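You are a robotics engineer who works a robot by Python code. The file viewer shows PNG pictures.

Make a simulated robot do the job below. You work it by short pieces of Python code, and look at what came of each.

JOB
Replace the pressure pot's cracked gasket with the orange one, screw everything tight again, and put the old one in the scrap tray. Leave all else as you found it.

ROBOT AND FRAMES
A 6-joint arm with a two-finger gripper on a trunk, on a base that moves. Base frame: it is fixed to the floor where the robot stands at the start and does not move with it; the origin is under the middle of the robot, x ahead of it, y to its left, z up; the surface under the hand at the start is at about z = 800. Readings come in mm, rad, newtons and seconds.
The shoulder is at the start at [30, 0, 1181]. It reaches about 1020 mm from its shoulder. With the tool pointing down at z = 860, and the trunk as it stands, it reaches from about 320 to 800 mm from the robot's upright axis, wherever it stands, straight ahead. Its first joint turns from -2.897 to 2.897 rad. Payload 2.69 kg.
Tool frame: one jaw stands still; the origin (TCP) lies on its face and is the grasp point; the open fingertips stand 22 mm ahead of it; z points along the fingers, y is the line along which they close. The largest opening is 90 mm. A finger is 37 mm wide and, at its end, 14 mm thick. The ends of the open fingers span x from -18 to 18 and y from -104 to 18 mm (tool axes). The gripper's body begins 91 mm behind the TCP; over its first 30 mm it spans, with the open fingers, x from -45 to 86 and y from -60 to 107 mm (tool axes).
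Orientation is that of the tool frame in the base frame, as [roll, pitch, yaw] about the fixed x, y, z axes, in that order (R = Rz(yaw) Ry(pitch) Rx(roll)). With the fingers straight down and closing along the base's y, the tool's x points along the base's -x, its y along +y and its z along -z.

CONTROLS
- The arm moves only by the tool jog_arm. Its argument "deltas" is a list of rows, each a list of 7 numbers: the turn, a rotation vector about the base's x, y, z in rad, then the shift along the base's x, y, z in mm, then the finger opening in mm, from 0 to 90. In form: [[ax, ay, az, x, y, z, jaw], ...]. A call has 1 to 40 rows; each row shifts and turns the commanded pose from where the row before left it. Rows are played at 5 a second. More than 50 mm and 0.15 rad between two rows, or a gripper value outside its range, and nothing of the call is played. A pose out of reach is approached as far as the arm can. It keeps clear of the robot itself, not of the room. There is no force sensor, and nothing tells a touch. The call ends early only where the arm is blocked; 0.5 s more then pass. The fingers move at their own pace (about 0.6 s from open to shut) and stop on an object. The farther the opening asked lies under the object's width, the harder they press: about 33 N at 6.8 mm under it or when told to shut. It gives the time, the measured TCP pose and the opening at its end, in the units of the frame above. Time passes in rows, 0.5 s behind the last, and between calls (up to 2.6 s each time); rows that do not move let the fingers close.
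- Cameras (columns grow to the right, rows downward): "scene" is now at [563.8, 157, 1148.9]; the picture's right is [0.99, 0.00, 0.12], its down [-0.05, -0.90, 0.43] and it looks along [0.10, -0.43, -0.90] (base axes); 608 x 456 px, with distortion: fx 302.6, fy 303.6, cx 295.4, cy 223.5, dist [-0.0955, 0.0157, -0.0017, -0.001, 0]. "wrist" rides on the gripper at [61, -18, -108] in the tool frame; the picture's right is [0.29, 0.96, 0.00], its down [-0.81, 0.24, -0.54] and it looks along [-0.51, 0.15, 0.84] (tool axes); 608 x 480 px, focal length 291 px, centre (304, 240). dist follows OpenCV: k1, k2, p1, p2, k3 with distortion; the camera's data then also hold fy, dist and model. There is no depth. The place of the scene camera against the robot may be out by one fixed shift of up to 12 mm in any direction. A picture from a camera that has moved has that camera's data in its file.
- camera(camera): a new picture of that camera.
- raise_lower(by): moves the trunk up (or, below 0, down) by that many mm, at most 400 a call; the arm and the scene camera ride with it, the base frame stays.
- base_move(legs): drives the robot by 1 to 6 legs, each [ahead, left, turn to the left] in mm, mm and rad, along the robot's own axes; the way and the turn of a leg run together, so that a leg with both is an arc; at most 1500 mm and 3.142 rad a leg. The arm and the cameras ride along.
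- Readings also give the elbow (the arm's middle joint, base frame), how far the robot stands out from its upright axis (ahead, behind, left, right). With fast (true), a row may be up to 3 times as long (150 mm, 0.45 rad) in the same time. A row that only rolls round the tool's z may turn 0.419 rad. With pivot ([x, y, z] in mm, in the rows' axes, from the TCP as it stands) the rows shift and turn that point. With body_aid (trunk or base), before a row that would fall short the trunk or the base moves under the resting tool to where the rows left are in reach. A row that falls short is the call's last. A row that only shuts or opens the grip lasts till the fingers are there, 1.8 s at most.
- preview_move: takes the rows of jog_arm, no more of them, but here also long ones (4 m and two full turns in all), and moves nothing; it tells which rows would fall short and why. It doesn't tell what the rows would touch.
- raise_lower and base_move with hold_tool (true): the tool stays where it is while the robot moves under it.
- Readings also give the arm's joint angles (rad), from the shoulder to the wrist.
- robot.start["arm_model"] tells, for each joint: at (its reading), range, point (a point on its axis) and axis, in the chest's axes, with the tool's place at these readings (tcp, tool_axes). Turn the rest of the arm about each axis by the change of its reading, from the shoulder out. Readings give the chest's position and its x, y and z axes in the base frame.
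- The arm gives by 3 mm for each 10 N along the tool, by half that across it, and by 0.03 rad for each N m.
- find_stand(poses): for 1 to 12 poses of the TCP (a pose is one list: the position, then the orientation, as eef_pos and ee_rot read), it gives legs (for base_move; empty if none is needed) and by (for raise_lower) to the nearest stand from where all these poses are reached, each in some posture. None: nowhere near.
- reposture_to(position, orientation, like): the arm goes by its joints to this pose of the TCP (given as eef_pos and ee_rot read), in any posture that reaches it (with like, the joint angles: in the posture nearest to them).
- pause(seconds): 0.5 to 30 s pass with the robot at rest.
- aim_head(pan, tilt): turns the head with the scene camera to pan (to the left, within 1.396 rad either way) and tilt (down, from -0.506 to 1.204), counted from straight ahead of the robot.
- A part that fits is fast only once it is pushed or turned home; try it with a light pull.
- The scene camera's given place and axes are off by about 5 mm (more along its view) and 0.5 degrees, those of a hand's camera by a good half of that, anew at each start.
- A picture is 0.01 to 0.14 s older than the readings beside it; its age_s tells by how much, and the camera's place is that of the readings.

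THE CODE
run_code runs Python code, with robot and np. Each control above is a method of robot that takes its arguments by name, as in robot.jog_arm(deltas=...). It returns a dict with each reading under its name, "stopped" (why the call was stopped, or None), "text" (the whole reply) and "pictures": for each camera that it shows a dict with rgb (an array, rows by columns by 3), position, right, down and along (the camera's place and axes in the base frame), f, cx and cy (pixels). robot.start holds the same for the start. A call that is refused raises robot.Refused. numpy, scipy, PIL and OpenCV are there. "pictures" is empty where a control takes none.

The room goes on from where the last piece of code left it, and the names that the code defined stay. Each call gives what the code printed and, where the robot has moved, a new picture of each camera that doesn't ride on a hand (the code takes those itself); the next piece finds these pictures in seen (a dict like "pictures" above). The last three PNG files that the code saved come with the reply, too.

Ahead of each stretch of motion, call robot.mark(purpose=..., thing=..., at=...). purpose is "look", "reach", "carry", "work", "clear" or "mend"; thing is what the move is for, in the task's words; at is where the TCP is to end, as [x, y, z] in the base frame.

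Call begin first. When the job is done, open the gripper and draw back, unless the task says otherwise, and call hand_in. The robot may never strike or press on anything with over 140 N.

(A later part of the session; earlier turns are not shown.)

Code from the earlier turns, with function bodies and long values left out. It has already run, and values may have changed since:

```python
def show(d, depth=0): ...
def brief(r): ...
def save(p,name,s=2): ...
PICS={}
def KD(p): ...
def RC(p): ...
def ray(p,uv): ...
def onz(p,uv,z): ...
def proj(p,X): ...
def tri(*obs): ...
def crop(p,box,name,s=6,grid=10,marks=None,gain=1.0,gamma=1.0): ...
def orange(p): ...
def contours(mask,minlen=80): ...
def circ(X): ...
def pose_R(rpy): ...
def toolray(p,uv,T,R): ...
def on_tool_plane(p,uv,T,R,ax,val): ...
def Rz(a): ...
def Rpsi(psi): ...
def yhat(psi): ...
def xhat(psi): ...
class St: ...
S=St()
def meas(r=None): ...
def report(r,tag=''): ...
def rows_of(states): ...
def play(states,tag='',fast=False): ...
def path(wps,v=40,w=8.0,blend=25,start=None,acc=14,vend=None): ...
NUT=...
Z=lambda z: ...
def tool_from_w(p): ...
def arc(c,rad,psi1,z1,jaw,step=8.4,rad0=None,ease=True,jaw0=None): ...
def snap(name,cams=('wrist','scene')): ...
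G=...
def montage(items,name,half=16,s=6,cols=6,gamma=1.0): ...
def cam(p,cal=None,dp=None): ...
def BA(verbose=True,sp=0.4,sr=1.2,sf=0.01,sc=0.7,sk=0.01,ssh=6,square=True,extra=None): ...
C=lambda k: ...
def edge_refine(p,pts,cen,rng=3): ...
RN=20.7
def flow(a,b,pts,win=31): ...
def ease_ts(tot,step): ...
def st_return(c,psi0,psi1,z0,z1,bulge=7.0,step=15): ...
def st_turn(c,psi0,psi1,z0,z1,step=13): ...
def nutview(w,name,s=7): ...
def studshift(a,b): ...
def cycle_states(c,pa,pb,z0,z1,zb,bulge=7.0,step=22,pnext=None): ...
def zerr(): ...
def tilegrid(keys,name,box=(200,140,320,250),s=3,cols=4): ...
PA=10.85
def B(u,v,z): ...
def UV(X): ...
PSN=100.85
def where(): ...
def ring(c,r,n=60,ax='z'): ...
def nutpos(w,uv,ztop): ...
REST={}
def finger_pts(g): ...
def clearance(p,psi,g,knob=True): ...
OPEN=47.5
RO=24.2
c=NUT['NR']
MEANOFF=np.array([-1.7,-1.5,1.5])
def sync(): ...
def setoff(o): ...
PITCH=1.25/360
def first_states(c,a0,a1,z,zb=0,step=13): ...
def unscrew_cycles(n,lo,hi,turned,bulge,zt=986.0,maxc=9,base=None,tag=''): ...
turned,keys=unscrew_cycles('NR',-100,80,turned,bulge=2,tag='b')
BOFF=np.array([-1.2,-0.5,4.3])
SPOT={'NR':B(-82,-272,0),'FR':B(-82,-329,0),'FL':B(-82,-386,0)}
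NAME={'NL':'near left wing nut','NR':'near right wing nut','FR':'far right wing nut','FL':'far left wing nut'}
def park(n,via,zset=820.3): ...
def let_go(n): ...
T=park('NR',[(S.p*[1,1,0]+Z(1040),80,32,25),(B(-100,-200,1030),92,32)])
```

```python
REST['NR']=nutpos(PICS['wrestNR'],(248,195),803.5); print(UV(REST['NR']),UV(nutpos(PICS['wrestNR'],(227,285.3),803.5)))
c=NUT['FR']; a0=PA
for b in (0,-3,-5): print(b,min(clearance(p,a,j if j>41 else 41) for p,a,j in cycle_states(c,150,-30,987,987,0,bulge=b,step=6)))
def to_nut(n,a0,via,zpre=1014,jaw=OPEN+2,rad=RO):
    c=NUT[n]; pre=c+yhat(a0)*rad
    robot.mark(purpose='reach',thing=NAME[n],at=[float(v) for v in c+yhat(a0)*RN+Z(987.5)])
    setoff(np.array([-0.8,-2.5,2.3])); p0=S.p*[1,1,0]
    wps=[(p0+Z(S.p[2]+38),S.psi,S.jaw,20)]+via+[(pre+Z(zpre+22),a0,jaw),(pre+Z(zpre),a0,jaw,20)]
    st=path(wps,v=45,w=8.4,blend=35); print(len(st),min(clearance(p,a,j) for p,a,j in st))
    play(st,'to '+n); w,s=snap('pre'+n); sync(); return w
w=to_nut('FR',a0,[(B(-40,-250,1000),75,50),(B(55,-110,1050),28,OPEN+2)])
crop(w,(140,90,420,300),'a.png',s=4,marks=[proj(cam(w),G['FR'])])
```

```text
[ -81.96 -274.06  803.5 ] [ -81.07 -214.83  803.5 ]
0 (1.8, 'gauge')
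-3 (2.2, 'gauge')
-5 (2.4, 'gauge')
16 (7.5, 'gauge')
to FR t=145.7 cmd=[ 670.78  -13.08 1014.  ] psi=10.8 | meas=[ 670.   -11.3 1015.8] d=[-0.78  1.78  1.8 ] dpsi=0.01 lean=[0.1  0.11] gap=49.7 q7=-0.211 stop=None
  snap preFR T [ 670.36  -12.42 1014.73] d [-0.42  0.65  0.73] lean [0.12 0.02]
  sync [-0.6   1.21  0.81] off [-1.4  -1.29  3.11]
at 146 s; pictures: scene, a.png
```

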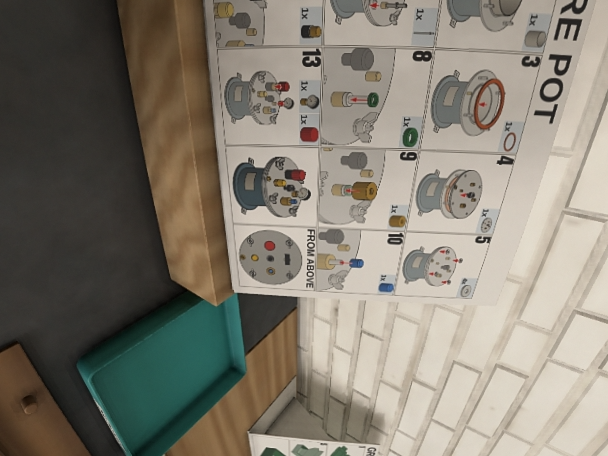

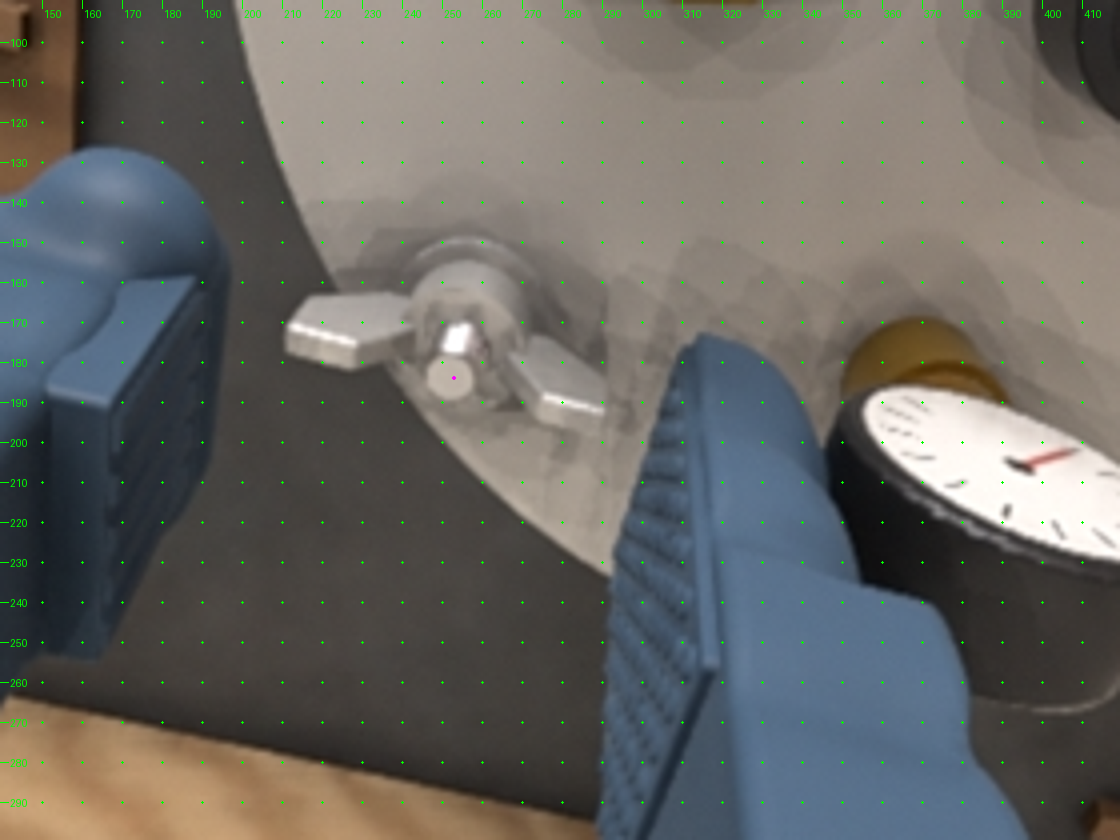

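```python
setoff(np.array([-1.3,-1.0,2.8]))
robot.mark(purpose='work',thing=NAME['FR'],at=[float(v) for v in c+yhat(PSN)*RN+Z(998)])
play(first_states(c,PA,150,988),'FR first',fast=True); snap('FRf',('wrist',))
turned,keys=unscrew_cycles('FR',-30,150,150-PA,bulge=-4,zt=988,maxc=2)
tilegrid(['wFRf']+keys,'a.png',s=4,cols=3)
w=PICS[keys[-1]]; crop(w,(0,0,608,480),'b.png',s=2,grid=0,marks=proj(cam(w),np.r_[ring(B(49.5,0,1001.6),22,ax='u'),ring(B(66.5,0,1001.6),22,ax='u')]))
```

```text
FR first t=150.3 cmd=[664.98 -54.77 988.48] psi=150.0 | meas=[664.6 -53.9 990.4] d=[-0.38  0.87  1.92] dpsi=0.44 lean=[-0.1   0.16] gap=40.6 q7=-2.712 stop=None
  snap FRf T [663.66 -54.04 989.07] d [-1.32  0.73  0.58] lean [-0.01  0.2 ]
FR 0 t=156.4 cmd=[664.98 -54.77 989.11] psi=150.0 | meas=[666.1 -54.2 990.6] d=[1.12 0.57 1.49] dpsi=-0.02 lean=[-0.    0.11] gap=40.6 q7=-2.707 stop=None
  snap FRu0 T [665.32 -53.91 989.78] d [0.34 0.86 0.67] lean [0.08 0.24]
   turned 319.15 zerr 0.6
FR 1 t=162.7 cmd=[664.98 -54.77 989.73] psi=150.0 | meas=[665.5 -54.  992.9] d=[0.52 0.77 3.17] dpsi=0.03 lean=[-0.1   0.16] gap=40.6 q7=-2.709 stop=None
  snap FRu1 T [665.09 -54.72 991.45] d [0.11 0.05 1.72] lean [-0.08  0.24]
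   turned 499.15 zerr 2.0
at 163 s; pictures: scene, a.png, b.png
```

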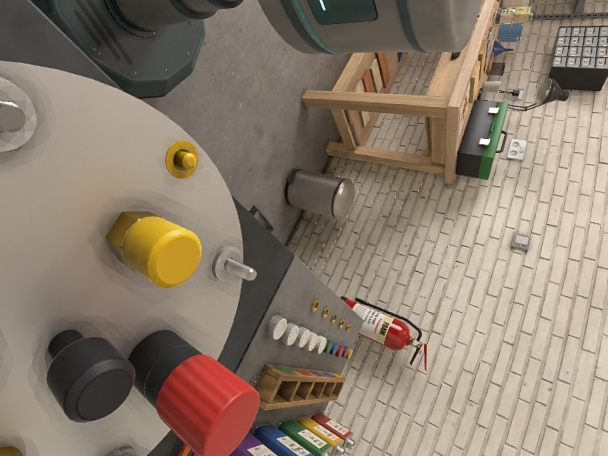

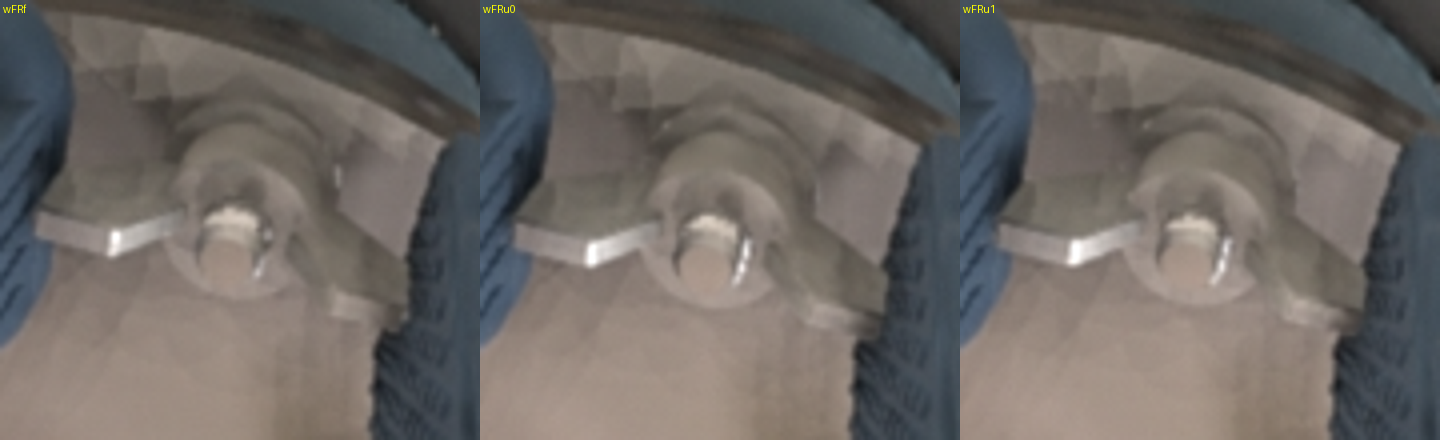

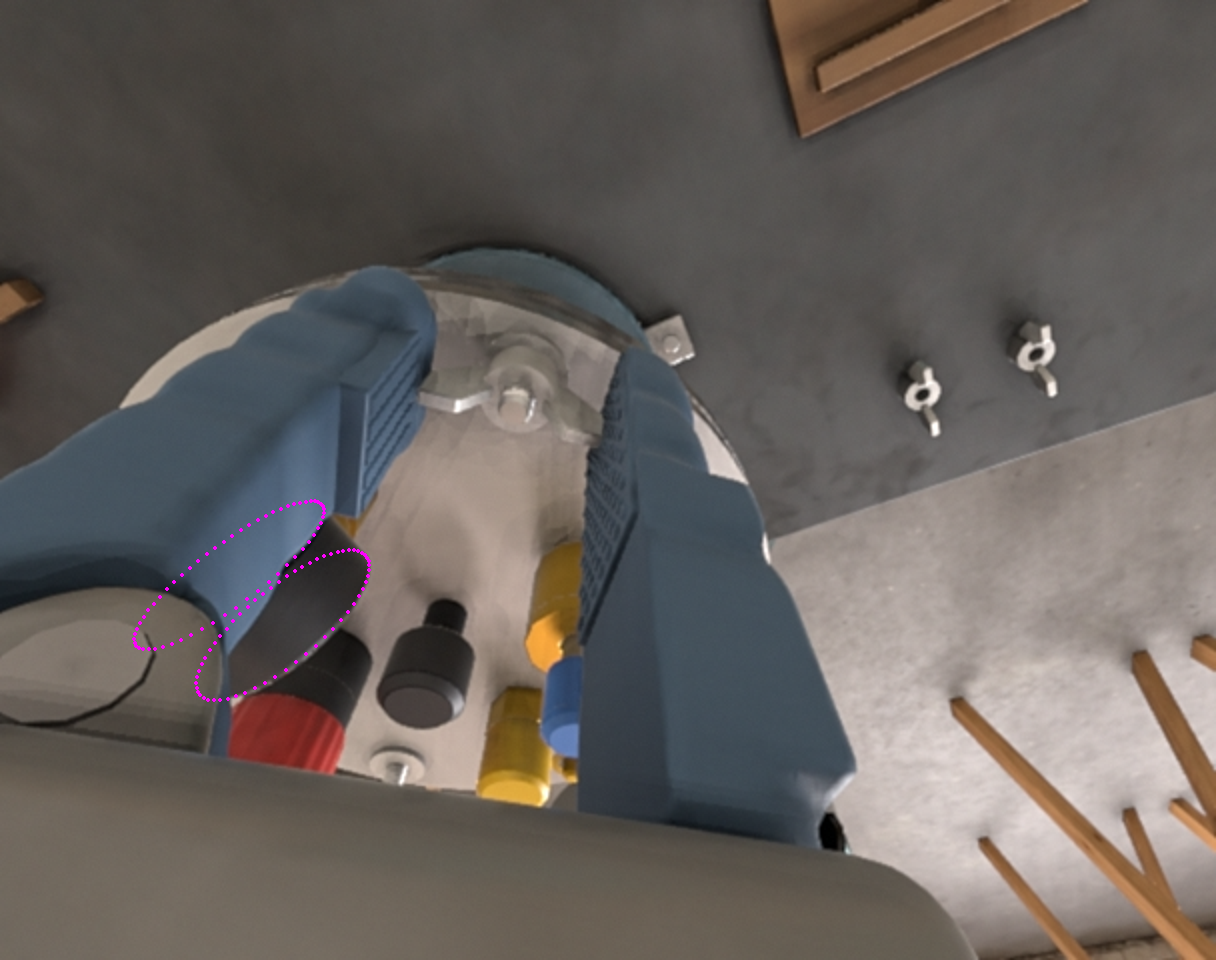

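```python
turned,keys=unscrew_cycles('FR',-30,150,turned,bulge=-4,zt=987.5,maxc=5,tag='b')
if abs(turned-1399.15)<1 and not S.last['stopped']:
    z0=987.5+turned*PITCH
    play(cycle_states(c,150,-30,z0,z0+0.4,5.5,bulge=-4,pnext=PSN),'FR last',fast=True); snap('FRl',('wrist',)); keys.append('wFRl'); print('zerr',zerr())
tilegrid(keys,'a.png',s=4,cols=3)
```

```text
FR 0 t=168.8 cmd=[664.98 -54.77 989.86] psi=150.0 | meas=[665.  -52.7 991. ] d=[0.02 2.07 1.14] dpsi=0.44 lean=[-0.37  0.04] gap=40.6 q7=-2.71 stop=None
  snap FRub0 T [663.87 -53.16 990.8 ] d [-1.11  1.61  0.95] lean [-0.32  0.21]
   turned 679.15 zerr 0.6
FR 1 t=174.9 cmd=[664.98 -54.77 990.48] psi=150.0 | meas=[662.9 -53.7 992.9] d=[-2.08  1.07  2.42] dpsi=0.55 lean=[-0.32  0.14] gap=40.6 q7=-2.717 stop=None
  snap FRub1 T [664.07 -53.11 991.55] d [-0.91  1.66  1.06] lean [-0.41  0.37]
   turned 859.15 zerr 1.3
FR 2 t=181.0 cmd=[664.98 -54.77 991.11] psi=150.0 | meas=[664.2 -53.  993.7] d=[-0.78  1.77  2.59] dpsi=0.38 lean=[-0.33  0.36] gap=40.6 q7=-2.714 stop=None
  snap FRub2 T [663.09 -53.09 993.57] d [-1.89  1.67  2.46] lean [-0.17  0.33]
   turned 1039.15 zerr 2.1
FR 3 t=187.0 cmd=[664.98 -54.77 991.73] psi=150.0 | meas=[663.8 -53.8 995.2] d=[-1.18  0.97  3.47] dpsi=0.49 lean=[-0.45  0.49] gap=40.6 q7=-2.721 stop=None
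  snap FRub3 T [664.61 -53.54 994.44] d [-0.37  1.23  2.71] lean [-0.36  0.57]
   turned 1219.15 zerr 2.6
FR 4 t=193.0 cmd=[664.98 -54.77 992.36] psi=150.0 | meas=[664.7 -53.4 995.5] d=[-0.28  1.37  3.14] dpsi=0.61 lean=[-0.55  0.42] gap=40.3 q7=-2.721 stop=None
  snap FRub4 T [664.05 -53.23 995.02] d [-0.93  1.53  2.67] lean [-0.44  0.55]
   turned 1399.15 zerr 2.5
FR last t=198.2 cmd=[655.   -40.74 998.26] psi=100.8 | meas=[ 655.8  -40.1 1001.6] d=[0.8  0.64 3.34] dpsi=0.48 lean=[-0.28  0.06] gap=40.3 q7=-1.834 stop=None
  snap FRl T [ 655.76  -40.04 1000.76] d [0.76 0.7  2.5 ] lean [-0.33  0.09]
zerr 2.472829510534325
at 198 s; pictures: scene, a.png
```

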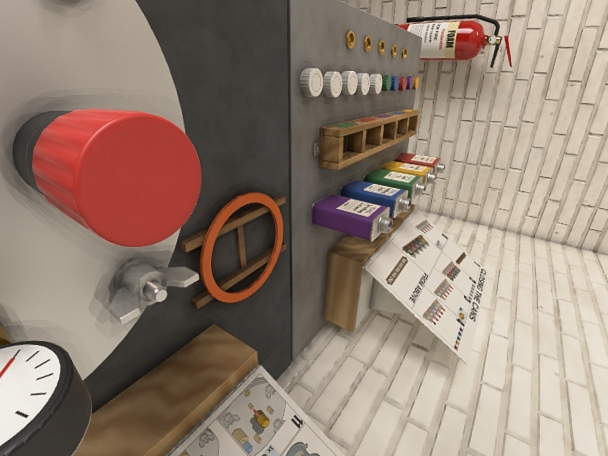

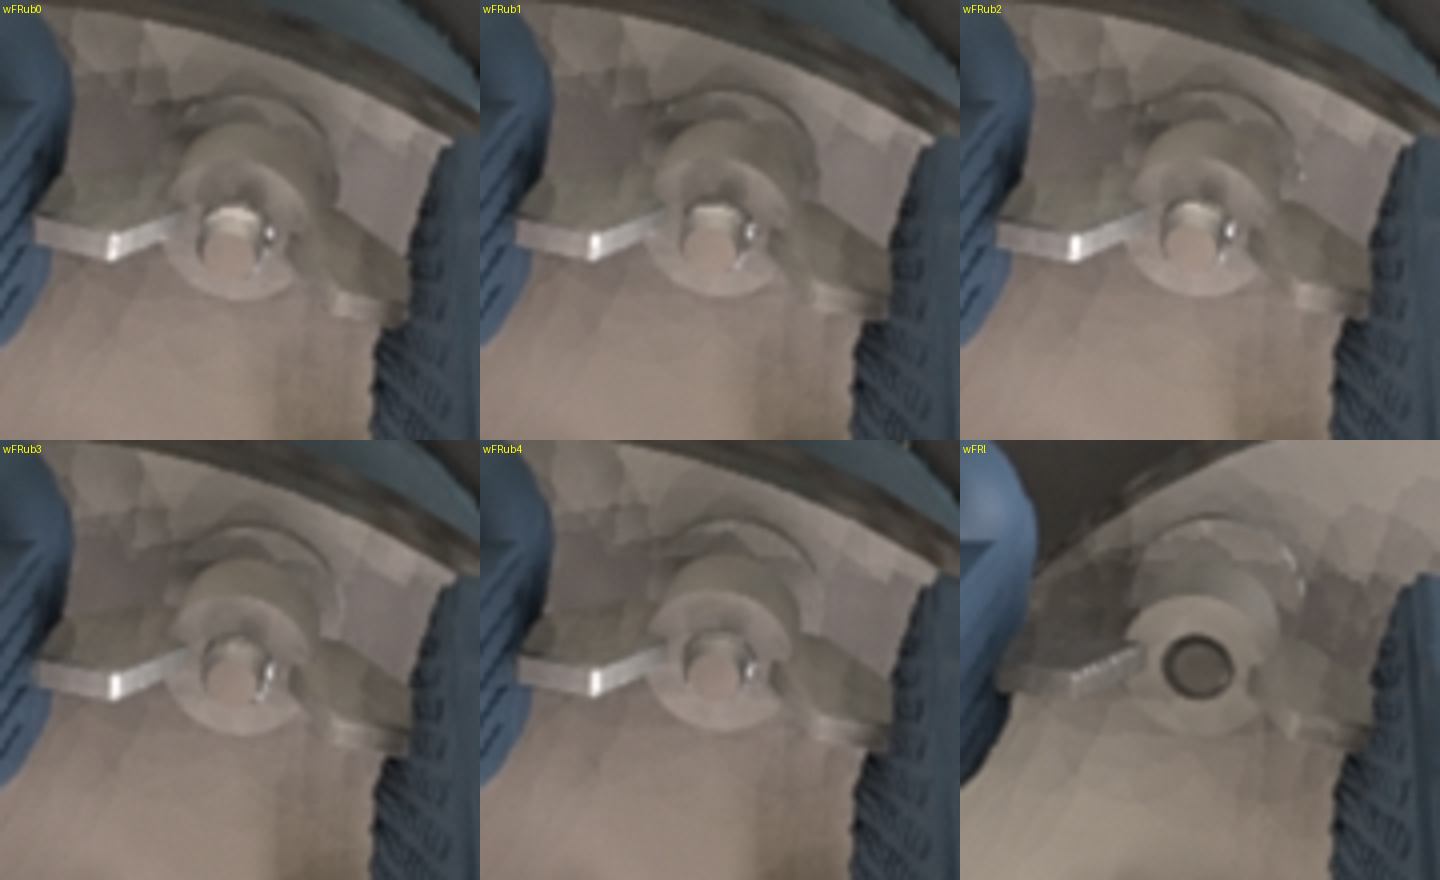

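```python
T=park('FR',[(S.p*[1,1,0]+Z(1040),PSN,32,25),(B(20,-200,1035),PSN,32)],zset=822.0)
if T[2]<825.5:
    w=let_go('FR'); crop(w,(60,100,400,340),'a.png',s=4)
```

```text
15 (17.4, 'gland')
park FR t=201.5 cmd=[ 558.37 -326.85  820.5 ] psi=100.8 | meas=[ 558.1 -329.7  824. ] d=[-0.27 -2.85  3.5 ] dpsi=-0.03 lean=[0.12 0.14] gap=40.3 q7=-2.323 stop=None
  at [ 559.13 -329.17  823.68] [ 0.67 -2.82  1.68]
release t=202.6 cmd=[ 553.56 -327.29  824.  ] psi=100.8 | meas=[ 553.3 -329.9  825.4] d=[-0.26 -2.61  1.4 ] dpsi=-0.03 lean=[0.1  0.25] gap=51.4 q7=-2.328 stop=None
  snap restFR T [ 553.85 -330.03  825.15] d [ 0.3  -2.74  1.15] lean [0.19 0.24]
at 203 s; pictures: scene, a.png
```

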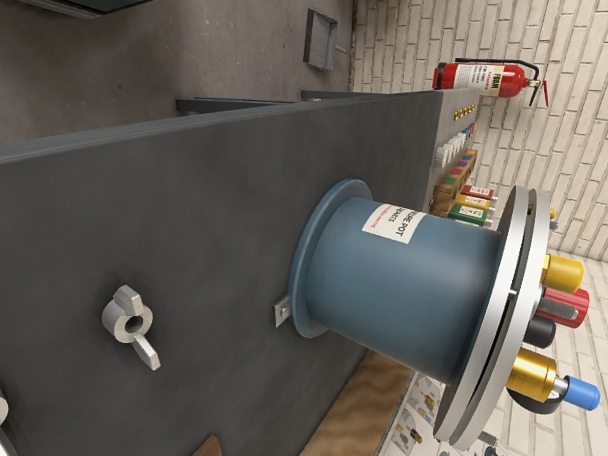

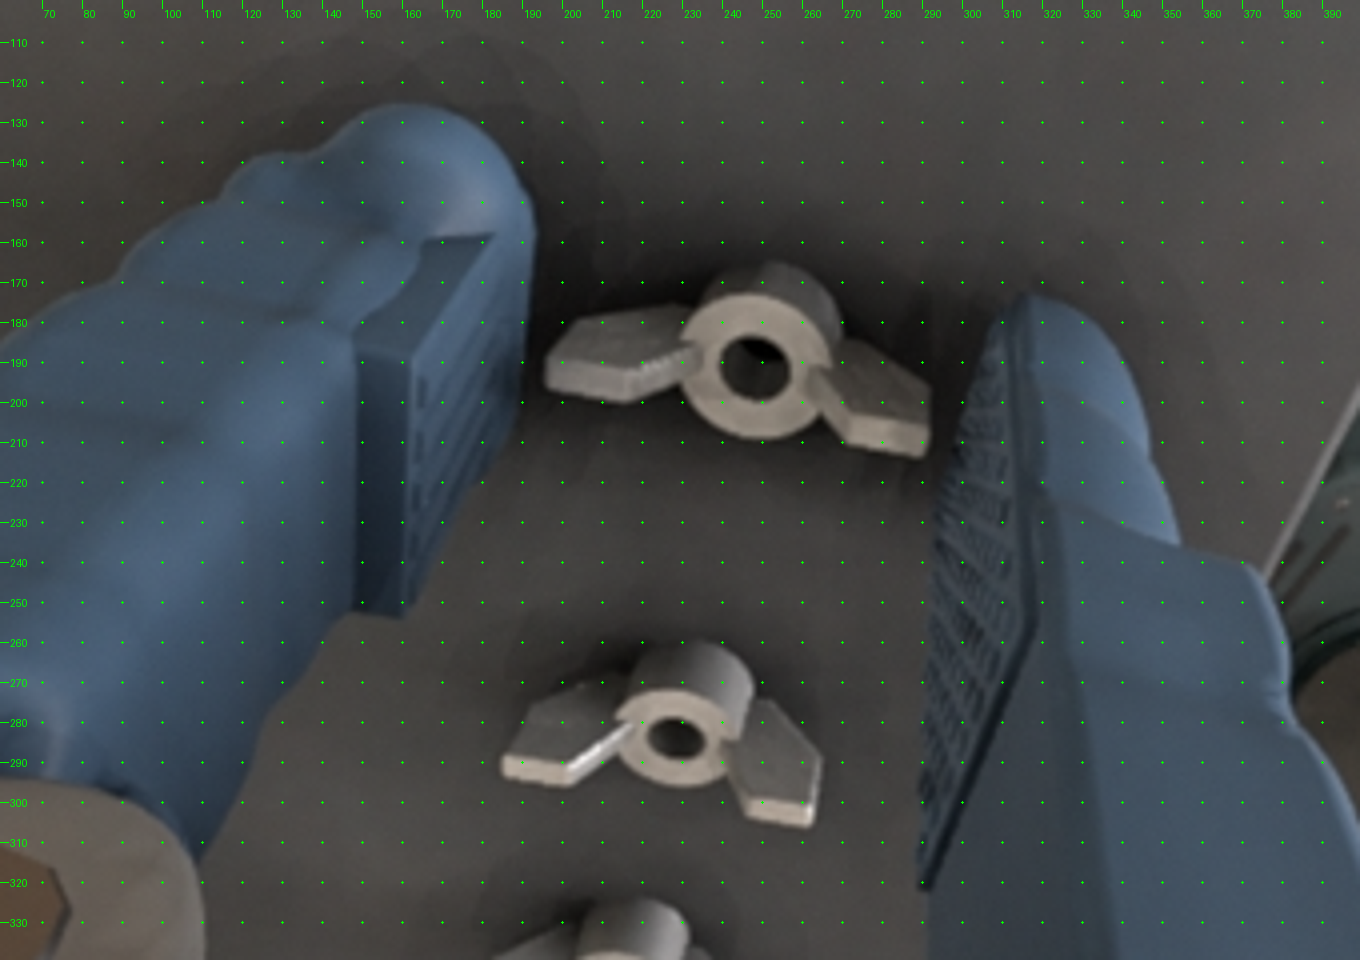

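```python
REST['FR']=nutpos(PICS['wrestFR'],(248.4,191.7),803.5); print(UV(REST['FR']))
RH=8.7; JH=8
def alt_states(c,pa,ka,pb,kb,pn,z0,z1,zb=0,step=20,tstep=None):
    """from a shut grip of kind ka ('tip'/'hub') at pa: open, swing to pb, shut as kb, turn to pn"""
    ra=RN if ka=='tip' else RH; rb=RN if kb=='tip' else RH; jb=32 if kb=='tip' else JH
    out=[(c+yhat(pa)*(ra+(0.3 if ka=='tip' else 1))+Z(z0),pa,OPEN),(c+yhat(pa)*(ra+(2.5 if ka=='tip' else 7))+Z(z0),pa,OPEN)]
    for t in ease_ts(pb-pa,step):
        a=pa+(pb-pa)*t
        if kb=='tip': rad=np.interp(t,[0,0.5,0.95,1],[17,RO,RO,RO-1.5]); j=OPEN
        else: rad=np.interp(t,[0,0.35,1],[RO,RO,13]); j=OPEN if t<1 else 38
        out.append((c+yhat(a)*rad+Z(z0),a,j))
    g=c+yhat(pb)*rb+Z(z0)
    out+=[(g,pb,OPEN-5 if kb=='tip' else 28),(g,pb,jb),(g,pb,jb)]
    for t in ease_ts(pn-pb,tstep or step):
        a=pb+(pn-pb)*t; out.append((c+yhat(a)*rb+Z(z0+(z1-z0)*t+zb*t),a,jb))
    return out
c=NUT['FL']
for ka,kb in (('hub','tip'),('tip','hub')):
    print(min(clearance(p,a,max(j,41 if kb=='tip' else 22)) for p,a,j in alt_states(c,160,ka,70,kb,160,986,986,step=6)))
w=to_nut('FL',PSN,[(B(-40,-270,1000),PSN,46),(B(20,-100,1075),PSN,40),(B(50,50,1070),PSN,36)],jaw=36,rad=14)
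crop(w,(140,90,420,300),'a.png',s=4,marks=[proj(cam(w),G['FL'])])
```

```text
[ -82.32 -332.89  803.5 ]
(4.9, 'gauge')
(2.7, 'gauge')
17 (22.1, 'red')
to FL t=207.0 cmd=[ 636.52   91.42 1014.  ] psi=100.8 | meas=[ 638.1   91.1 1017.4] d=[ 1.58 -0.32  3.4 ] dpsi=-0.20 lean=[-0.12  0.15] gap=36.2 q7=-1.611 stop=None
  snap preFL T [ 638.7    91.76 1016.66] d [2.18 0.34 2.66] lean [-0.03  0.14]
  sync [1.88 0.01 2.58] off [ 1.08 -2.49  4.88]
at 207 s; pictures: scene, a.png
```

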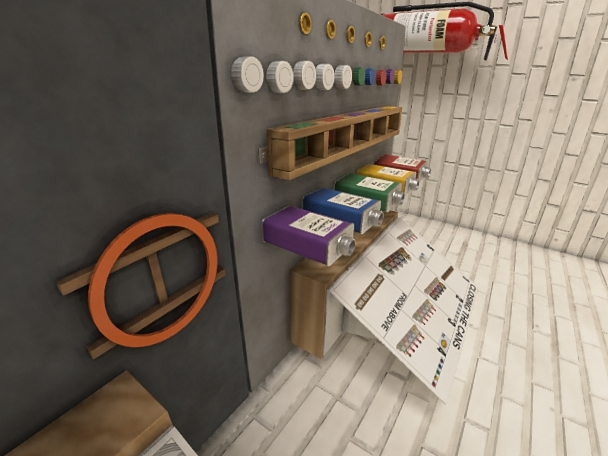

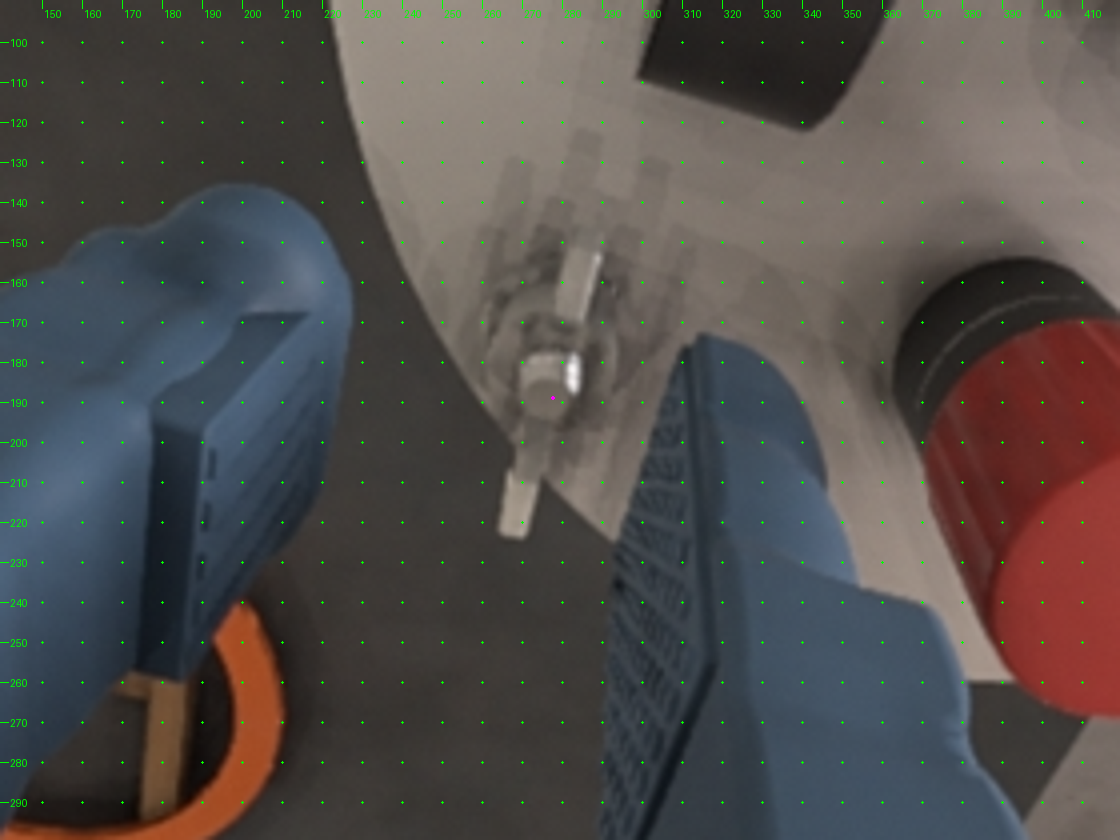

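```python
setoff(np.array([0.0,-1.8,4.2]))
robot.mark(purpose='work',thing=NAME['FL'],at=[float(v) for v in c+yhat(155)*RH+Z(985)])
g=c+yhat(PSN)*RH+Z(985)
st=path([(c+yhat(PSN)*13.5+Z(999),PSN,36),(c+yhat(PSN)*12+Z(985),PSN,34)],v=14,acc=10,blend=5)+[(g,PSN,28),(g,PSN,JH),(g,PSN,JH)]
play(st,'FL grip'); w,=snap('FLg',('wrist',)); crop(w,(200,120,360,270),'a.png',s=6)
st=[(c+yhat(a)*RH+Z(985.1),a,JH) for a in (103,108,116,124,132,140,148,153,155)]
play(st,'FL first'); w,=snap('FLf',('wrist',)); crop(w,(200,120,360,270),'b.png',s=6)
```

```text
FL grip t=213.5 cmd=[641.72  92.42 985.  ] psi=100.8 | meas=[641.1  92.2 987.2] d=[-0.62 -0.22  2.2 ] dpsi=-0.15 lean=[-0.84 -0.04] gap=17.8 q7=-1.607 stop=None
  snap FLg T [641.28  90.99 986.5 ] d [-0.44 -1.43  1.5 ] lean [-0.73 -0.08]
FL first t=216.4 cmd=[646.59  86.17 985.1 ] psi=155.0 | meas=[648.8  86.8 991.3] d=[2.21 0.63 6.2 ] dpsi=-0.03 lean=[0.63 0.12] gap=11.9 q7=-2.566 stop=None
  snap FLf T [649.08  85.85 989.89] d [ 2.49 -0.32  4.79] lean [0.49 0.2 ]
at 216 s; pictures: scene, a.png, b.png
```

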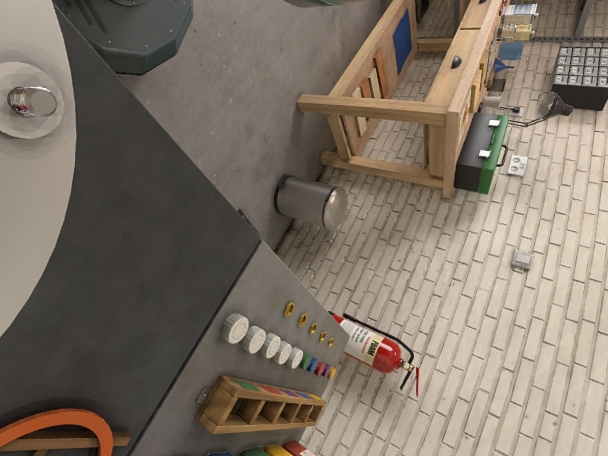

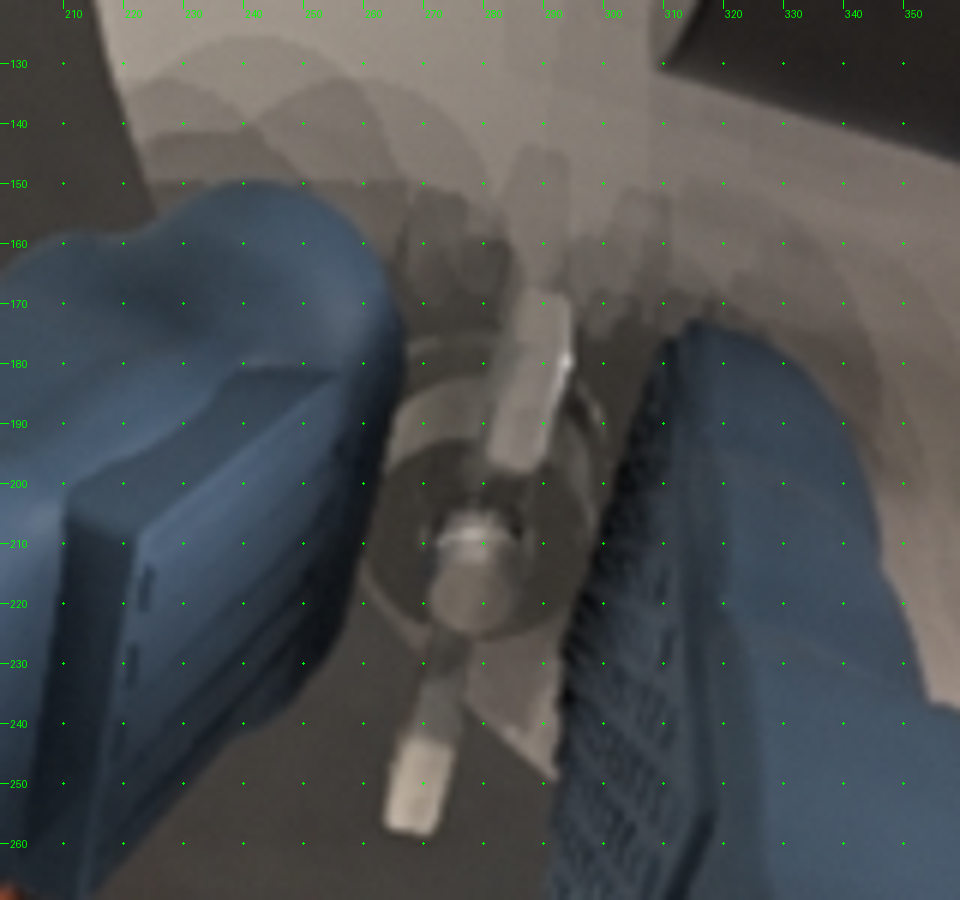

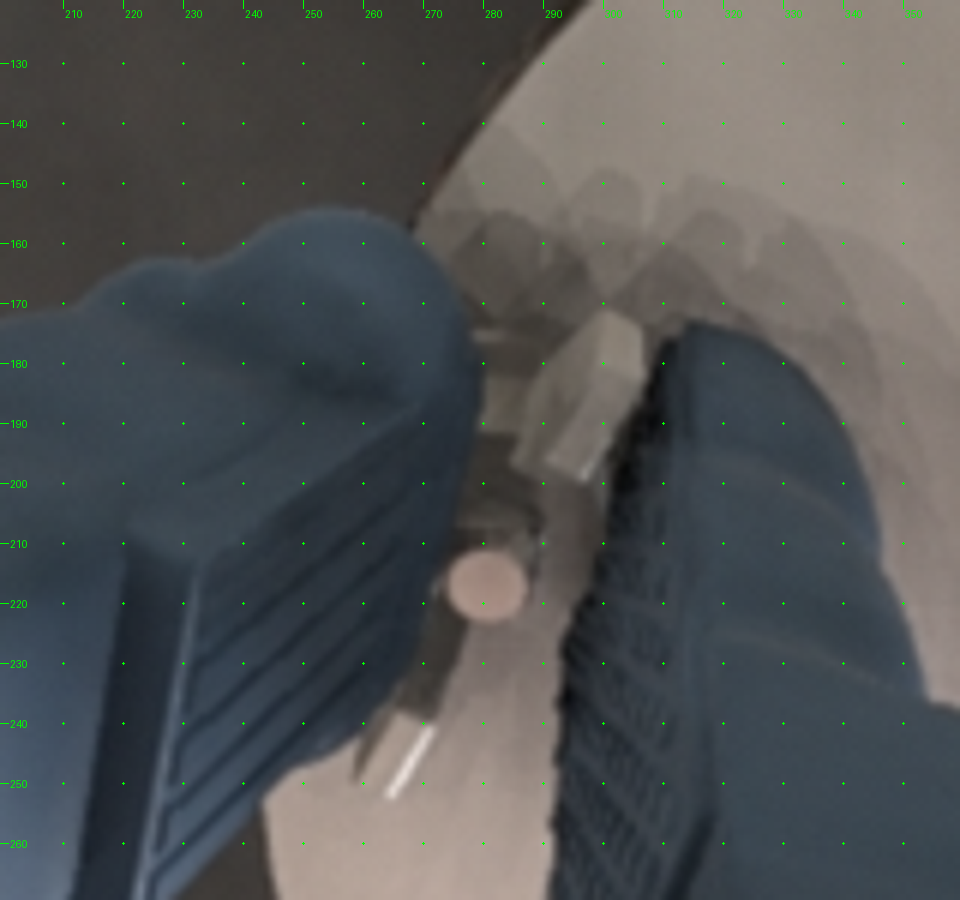

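```python
w=C('wFLf'); a=onz(w,(300,181),982.3); b=onz(w,(263.5,251),982.3); print(a,b,(a+b)/2,np.linalg.norm(a-b),np.degrees(np.arctan2(*(a-b)[[1,0]])))
w=C('wFLg'); a=onz(w,(290,178),982.3); b=onz(w,(267.5,258),982.3); print(a,b,(a+b)/2,np.linalg.norm(a-b),np.degrees(np.arctan2(*(a-b)[[1,0]])))
for k,uvs in (('wFLg',[(256,181),(222.5,209),(266,177),(255,226),(242,150)]),('wFLf',[(267,187),(232,214),(279,183),(265,235),(254,154)])):
    p=C(k)
    for uv in uvs: print(k,uv,[on_tool_plane(p,uv,p['T'],p['R'],0,x) for x in (13,-13)])
p=C('w21')
for uv in [(314,173),(308,178),(292,230),(317,257),(290,322)]: print('fixed',uv,[on_tool_plane(p,uv,p['T'],p['R'],0,x) for x in (18,15,13,-13,-15)])
crop(PICS['wFLf'],(180,140,360,330),'a.png',s=6,gamma=0.6)
```

```text
[668.    82.27 982.3 ] [635.46 105.24 982.3 ] [651.73  93.75 982.3 ] 39.828444348503396 -35.220103936553954
[654.13  73.01 982.3 ] [646.24 113.92 982.3 ] [650.19  93.46 982.3 ] 41.65588082699106 -79.08806899835774
wFLg (256, 181) [array([ 13.  , -22.51,   8.43]), array([-13.  , -25.46,  70.7 ])]
wFLg (222.5, 209) [array([ 13.  , -29.67, -22.03]), array([-13.  , -36.42,  24.05])]
wFLg (266, 177) [array([ 13.  , -18.99,  15.9 ]), array([-13.  , -20.05,  82.15])]
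wFLg (255, 226) [array([ 13.  , -18.01, -27.49]), array([-13.  , -18.56,  15.69])]
wFLg (242, 150) [array([ 13. , -34.5,  43. ]), array([-13.  , -43.82, 123.66])]
wFLf (267, 187) [array([ 13.  , -17.45,   5.4 ]), array([-13.  , -17.7 ,  66.06])]
wFLf (232, 214) [array([ 13.  , -26.18, -23.68]), array([-13.  , -31.08,  21.52])]
wFLf (279, 183) [array([ 13.  , -12.83,  13.22]), array([-13.  , -10.62,  78.05])]
wFLf (265, 235) [array([ 13.  , -14.32, -31.28]), array([-13.  , -12.91,   9.88])]
wFLf (254, 154) [array([ 13.  , -28.11,  42.23]), array([-13.  , -34.02, 122.49])]
fixed (314, 173) [array([18.  ,  2.22, 24.73]), array([15.  ,  3.54, 33.85]), array([13.  ,  4.41, 39.93]), array([-13.  ,  15.79, 118.97]), array([-15.  ,  16.66, 125.05])]
fixed (308, 178) [array([18.  , -0.93, 15.71]), array([15.  ,  0.17, 24.22]), array([13.  ,  0.9 , 29.88]), array([-13.  ,  10.41, 103.57]), array([-15.  ,  11.14, 109.24])]
fixed (292, 230) [array([ 18.  ,  -6.94, -32.75]), array([ 15.  ,  -6.25, -27.56]), array([ 13.  ,  -5.79, -24.1 ]), array([-13.  ,   0.15,  20.88]), array([-15.  ,   0.61,  24.34])]
fixed (317, 257) [array([ 18.  ,   0.52, -43.73]), array([ 15.  ,   1.71, -39.29]), array([ 13.  ,   2.51, -36.33]), array([-13.  ,  12.88,   2.15]), array([-15.  ,  13.68,   5.11])]
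fixed (290, 322) [array([ 18.  ,  -6.32, -68.5 ]), array([ 15.  ,  -5.59, -65.75]), array([ 13.  ,  -5.1 , -63.92]), array([-13.  ,   1.22, -40.12]), array([-15.  ,   1.7 , -38.29])]
at 216 s; pictures: a.png
```

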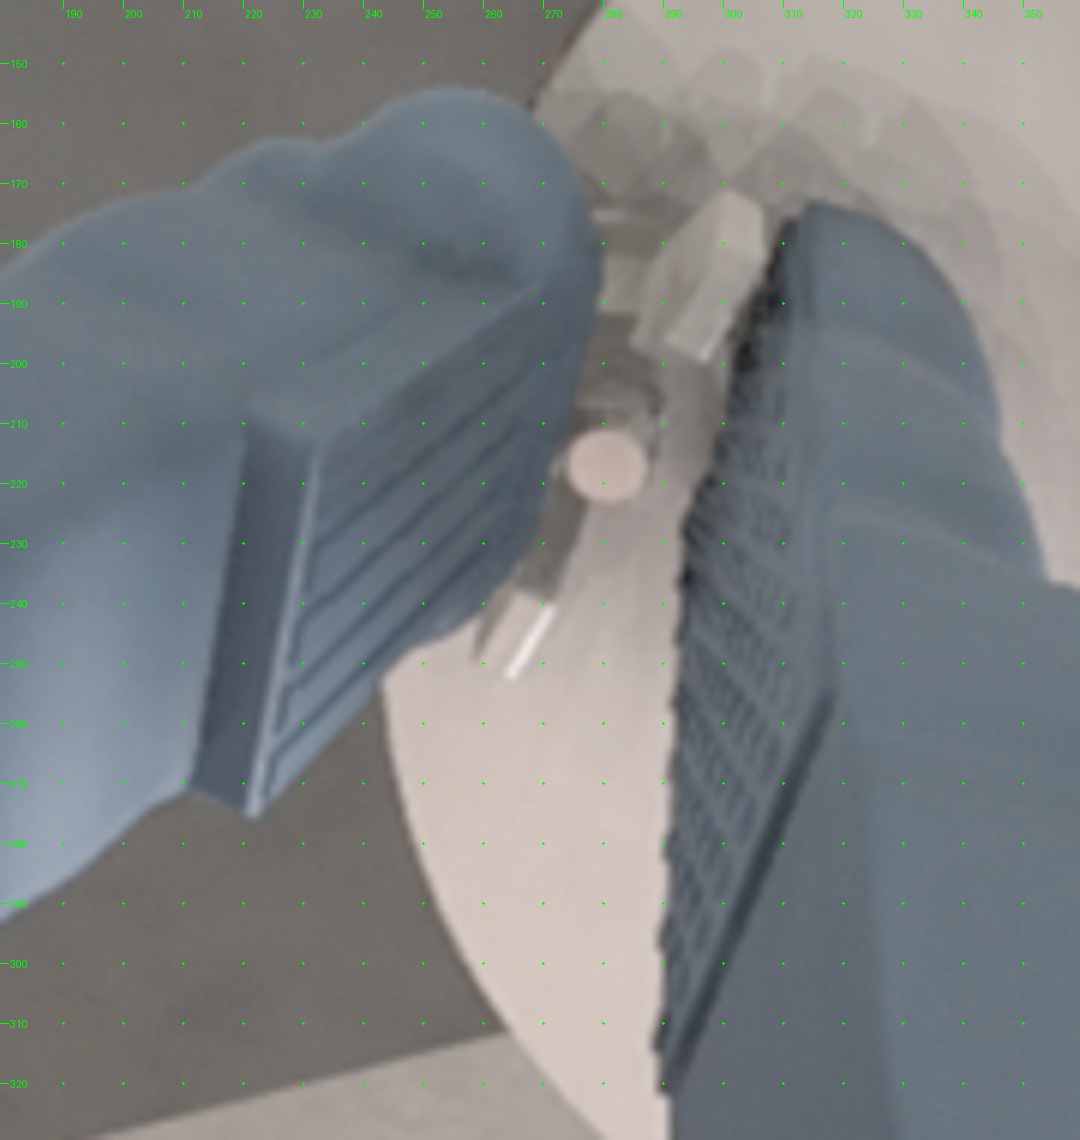

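```python
setoff(np.array([0.0,-2.0,5.0]))
turned=44.0
def zlin(st,za,zb,n0=2,n1=7):
    out=[]
    for i,(p,a,j) in enumerate(st): out.append((p+Z((za-zb)*(1-np.clip((i-n0+1)/(n1-n0+1),0,1))),a,j))
    return out
st=alt_states(c,155,'hub',55,'tip',155,983,983.3); st=zlin(st,986,983)
print(min(clearance(p,a,max(j,41)) for p,a,j in st))
play(st,'FL tip',fast=True); turned+=100; w,=snap('FL1',('wrist',)); crop(w,(190,120,350,270),'a.png',s=6)
st=zlin(alt_states(c,155,'tip',65,'hub',155,980.7,981),983.3,980.7); print(min(clearance(p,a,max(j,20)) for p,a,j in st))
play(st,'FL hub',fast=True); turned+=90; w,=snap('FL2',('wrist',)); crop(w,(190,120,350,270),'b.png',s=6)
```

```text
(4.8, 'gauge')
FL tip t=220.9 cmd=[641.52  75.3  983.3 ] psi=155.0 | meas=[643.1  75.1 984.5] d=[ 1.58 -0.2   1.2 ] dpsi=0.25 lean=[ 0.35 -0.06] gap=39.2 q7=-2.585 stop=None
  snap FL1 T [643.51  74.74 984.43] d [ 1.99 -0.56  1.13] lean [0.33 0.  ]
(2.8, 'gauge')
FL hub t=229.9 cmd=[646.59  86.17 981.  ] psi=155.0 | meas=[649.4  85.  984.7] d=[ 2.81 -1.17  3.7 ] dpsi=-0.44 lean=[ 0.07 -0.52] gap=17.3 q7=-2.55 stop=None
  snap FL2 T [649.67  84.14 984.21] d [ 3.08 -2.03  3.21] lean [ 0.21 -0.37]
at 230 s; pictures: scene, a.png, b.png
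```

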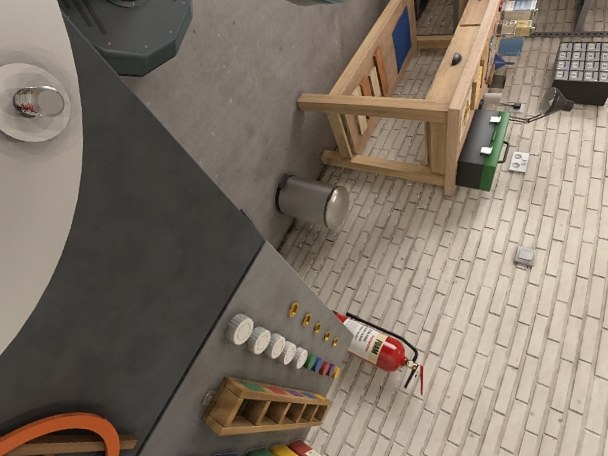

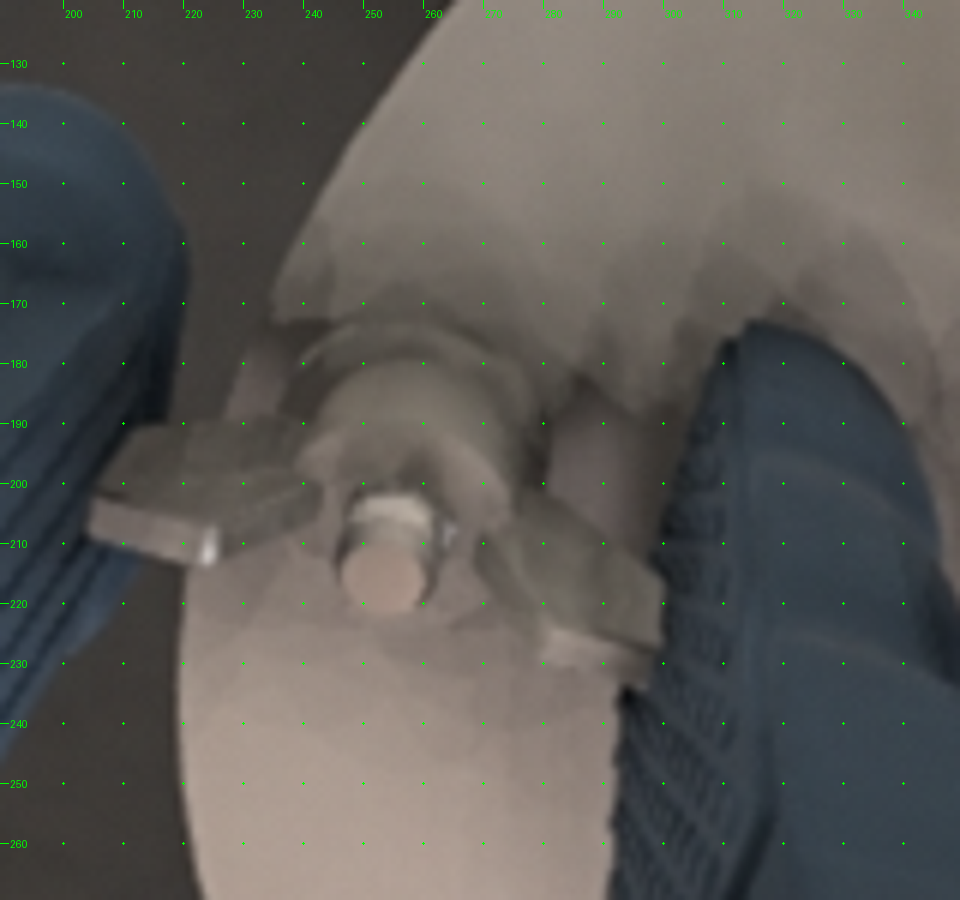

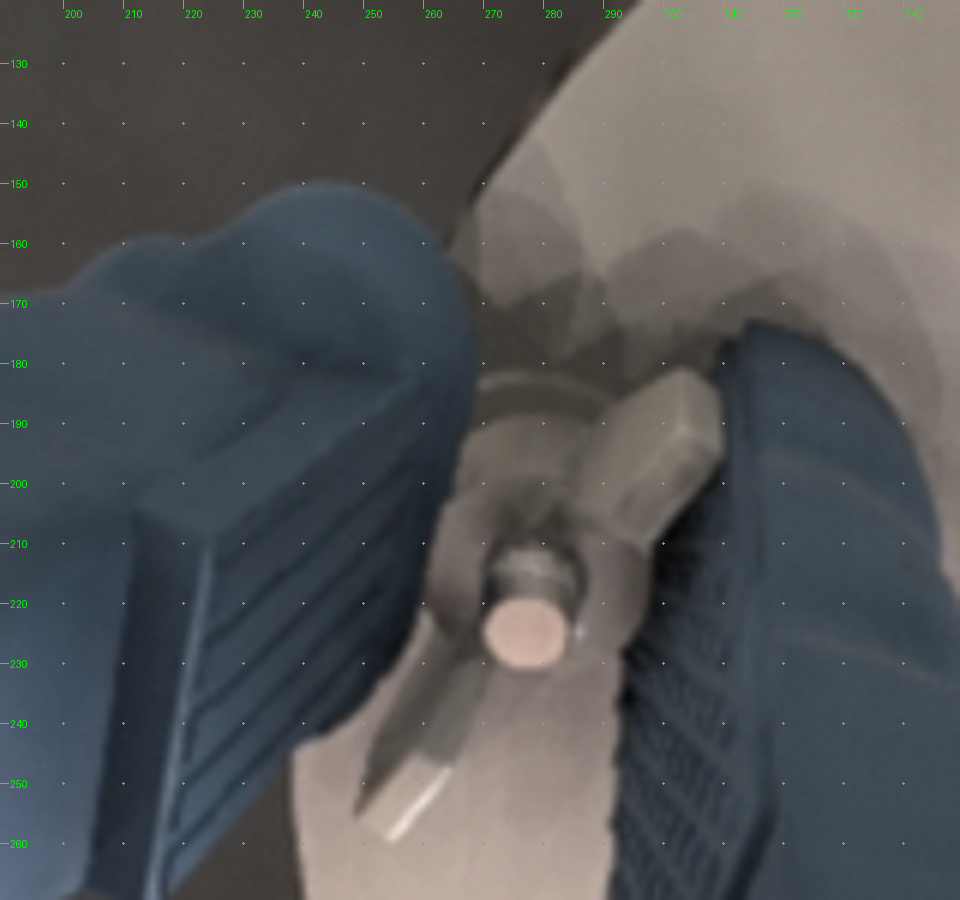

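```python
def wing_angle(k,uva,uvb,z):
    w=C(k); a=onz(w,uva,z); b=onz(w,uvb,z); ang=np.degrees(np.arctan2(*(a-b)[[1,0]])); return (a+b)/2,np.linalg.norm(a-b),ang
print(wing_angle('wFL2',(306.5,192),(254,258),982.9))
RF=9.8; JF=21
def alt_states(c,pa,ka,pb,kb,pn,z0,z1,zb=0,step=20,tstep=None):
    ra=RN if ka=='tip' else RF; rb=RN if kb=='tip' else RF; jb=32 if kb=='tip' else JF
    out=[(c+yhat(pa)*(ra+(0.3 if ka=='tip' else 3))+Z(z0),pa,OPEN),(c+yhat(pa)*(ra+(2.5 if ka=='tip' else 9))+Z(z0),pa,OPEN)]
    for t in ease_ts(pb-pa,step):
        a=pa+(pb-pa)*t
        if kb=='tip': rad=np.interp(t,[0,0.4,0.95,1],[20,RO,RO,RO-1.5]); j=OPEN
        else: rad=np.interp(t,[0,0.35,1],[RO,RO,14]); j=OPEN if t<1 else 38
        out.append((c+yhat(a)*rad+Z(z0),a,j))
    g=c+yhat(pb)*rb+Z(z0)
    out+=[(g,pb,OPEN-5),(g,pb,jb),(g,pb,jb)] if kb=='tip' else [(g,pb,27),(g,pb,jb)]
    for t in ease_ts(pn-pb,tstep or step):
        a=pb+(pn-pb)*t; out.append((c+yhat(a)*rb+Z(z0+(z1-z0)*t+zb*t),a,jb))
    return out
th=wing_angle('wFL2',(306.5,192),(254,258),982.9)[2]+90; print('tip grip at',th)
turned=144+(th+90-65)
setoff(np.array([0.8,-2.2,5.5]))
z0=983.5+turned*PITCH
st=alt_states(c,155,'hub',th,'tip',157,z0,z0+0.4); print(min(clearance(p,a,max(j,41)) for p,a,j in st))
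play(st,'FL tip',fast=True); turned+=157-th; w,=snap('FL3',('wrist',)); crop(w,(190,120,350,270),'a.png',s=6)
z0=983.5+turned*PITCH
st=alt_states(c,157,'tip',80,'hub',162,z0,z0+0.25); print(min(clearance(p,a,max(j,20)) for p,a,j in st))
play(st,'FL fork',fast=True); w,=snap('FL4',('wrist',)); crop(w,(190,120,350,270),'b.png',s=6); print(turned)
```

```text
(array([651.51,  92.64, 982.9 ]), np.float64(40.80304269221254), np.float64(-45.177093335109824))
tip grip at 44.822906664890176
(4.9, 'gauge')
FL tip t=234.2 cmd=[642.18  75.   984.64] psi=157.0 | meas=[641.7  75.3 986.1] d=[-0.48  0.3   1.46] dpsi=0.08 lean=[-0.16 -0.09] gap=39.5 q7=-2.616 stop=None
  snap FL3 T [642.73  75.25 984.02] d [ 0.55  0.25 -0.63] lean [-0.1   0.02]
(2.9, 'gauge')
FL fork t=237.8 cmd=[647.24  84.74 984.88] psi=162.0 | meas=[647.   85.1 986.1] d=[-0.24  0.36  1.22] dpsi=0.47 lean=[-0.12  0.37] gap=20.8 q7=-2.707 stop=None
  snap FL4 T [646.19  83.93 984.56] d [-1.05 -0.81 -0.32] lean [-0.13  0.54]
326.0
at 238 s; pictures: scene, a.png, b.png
```

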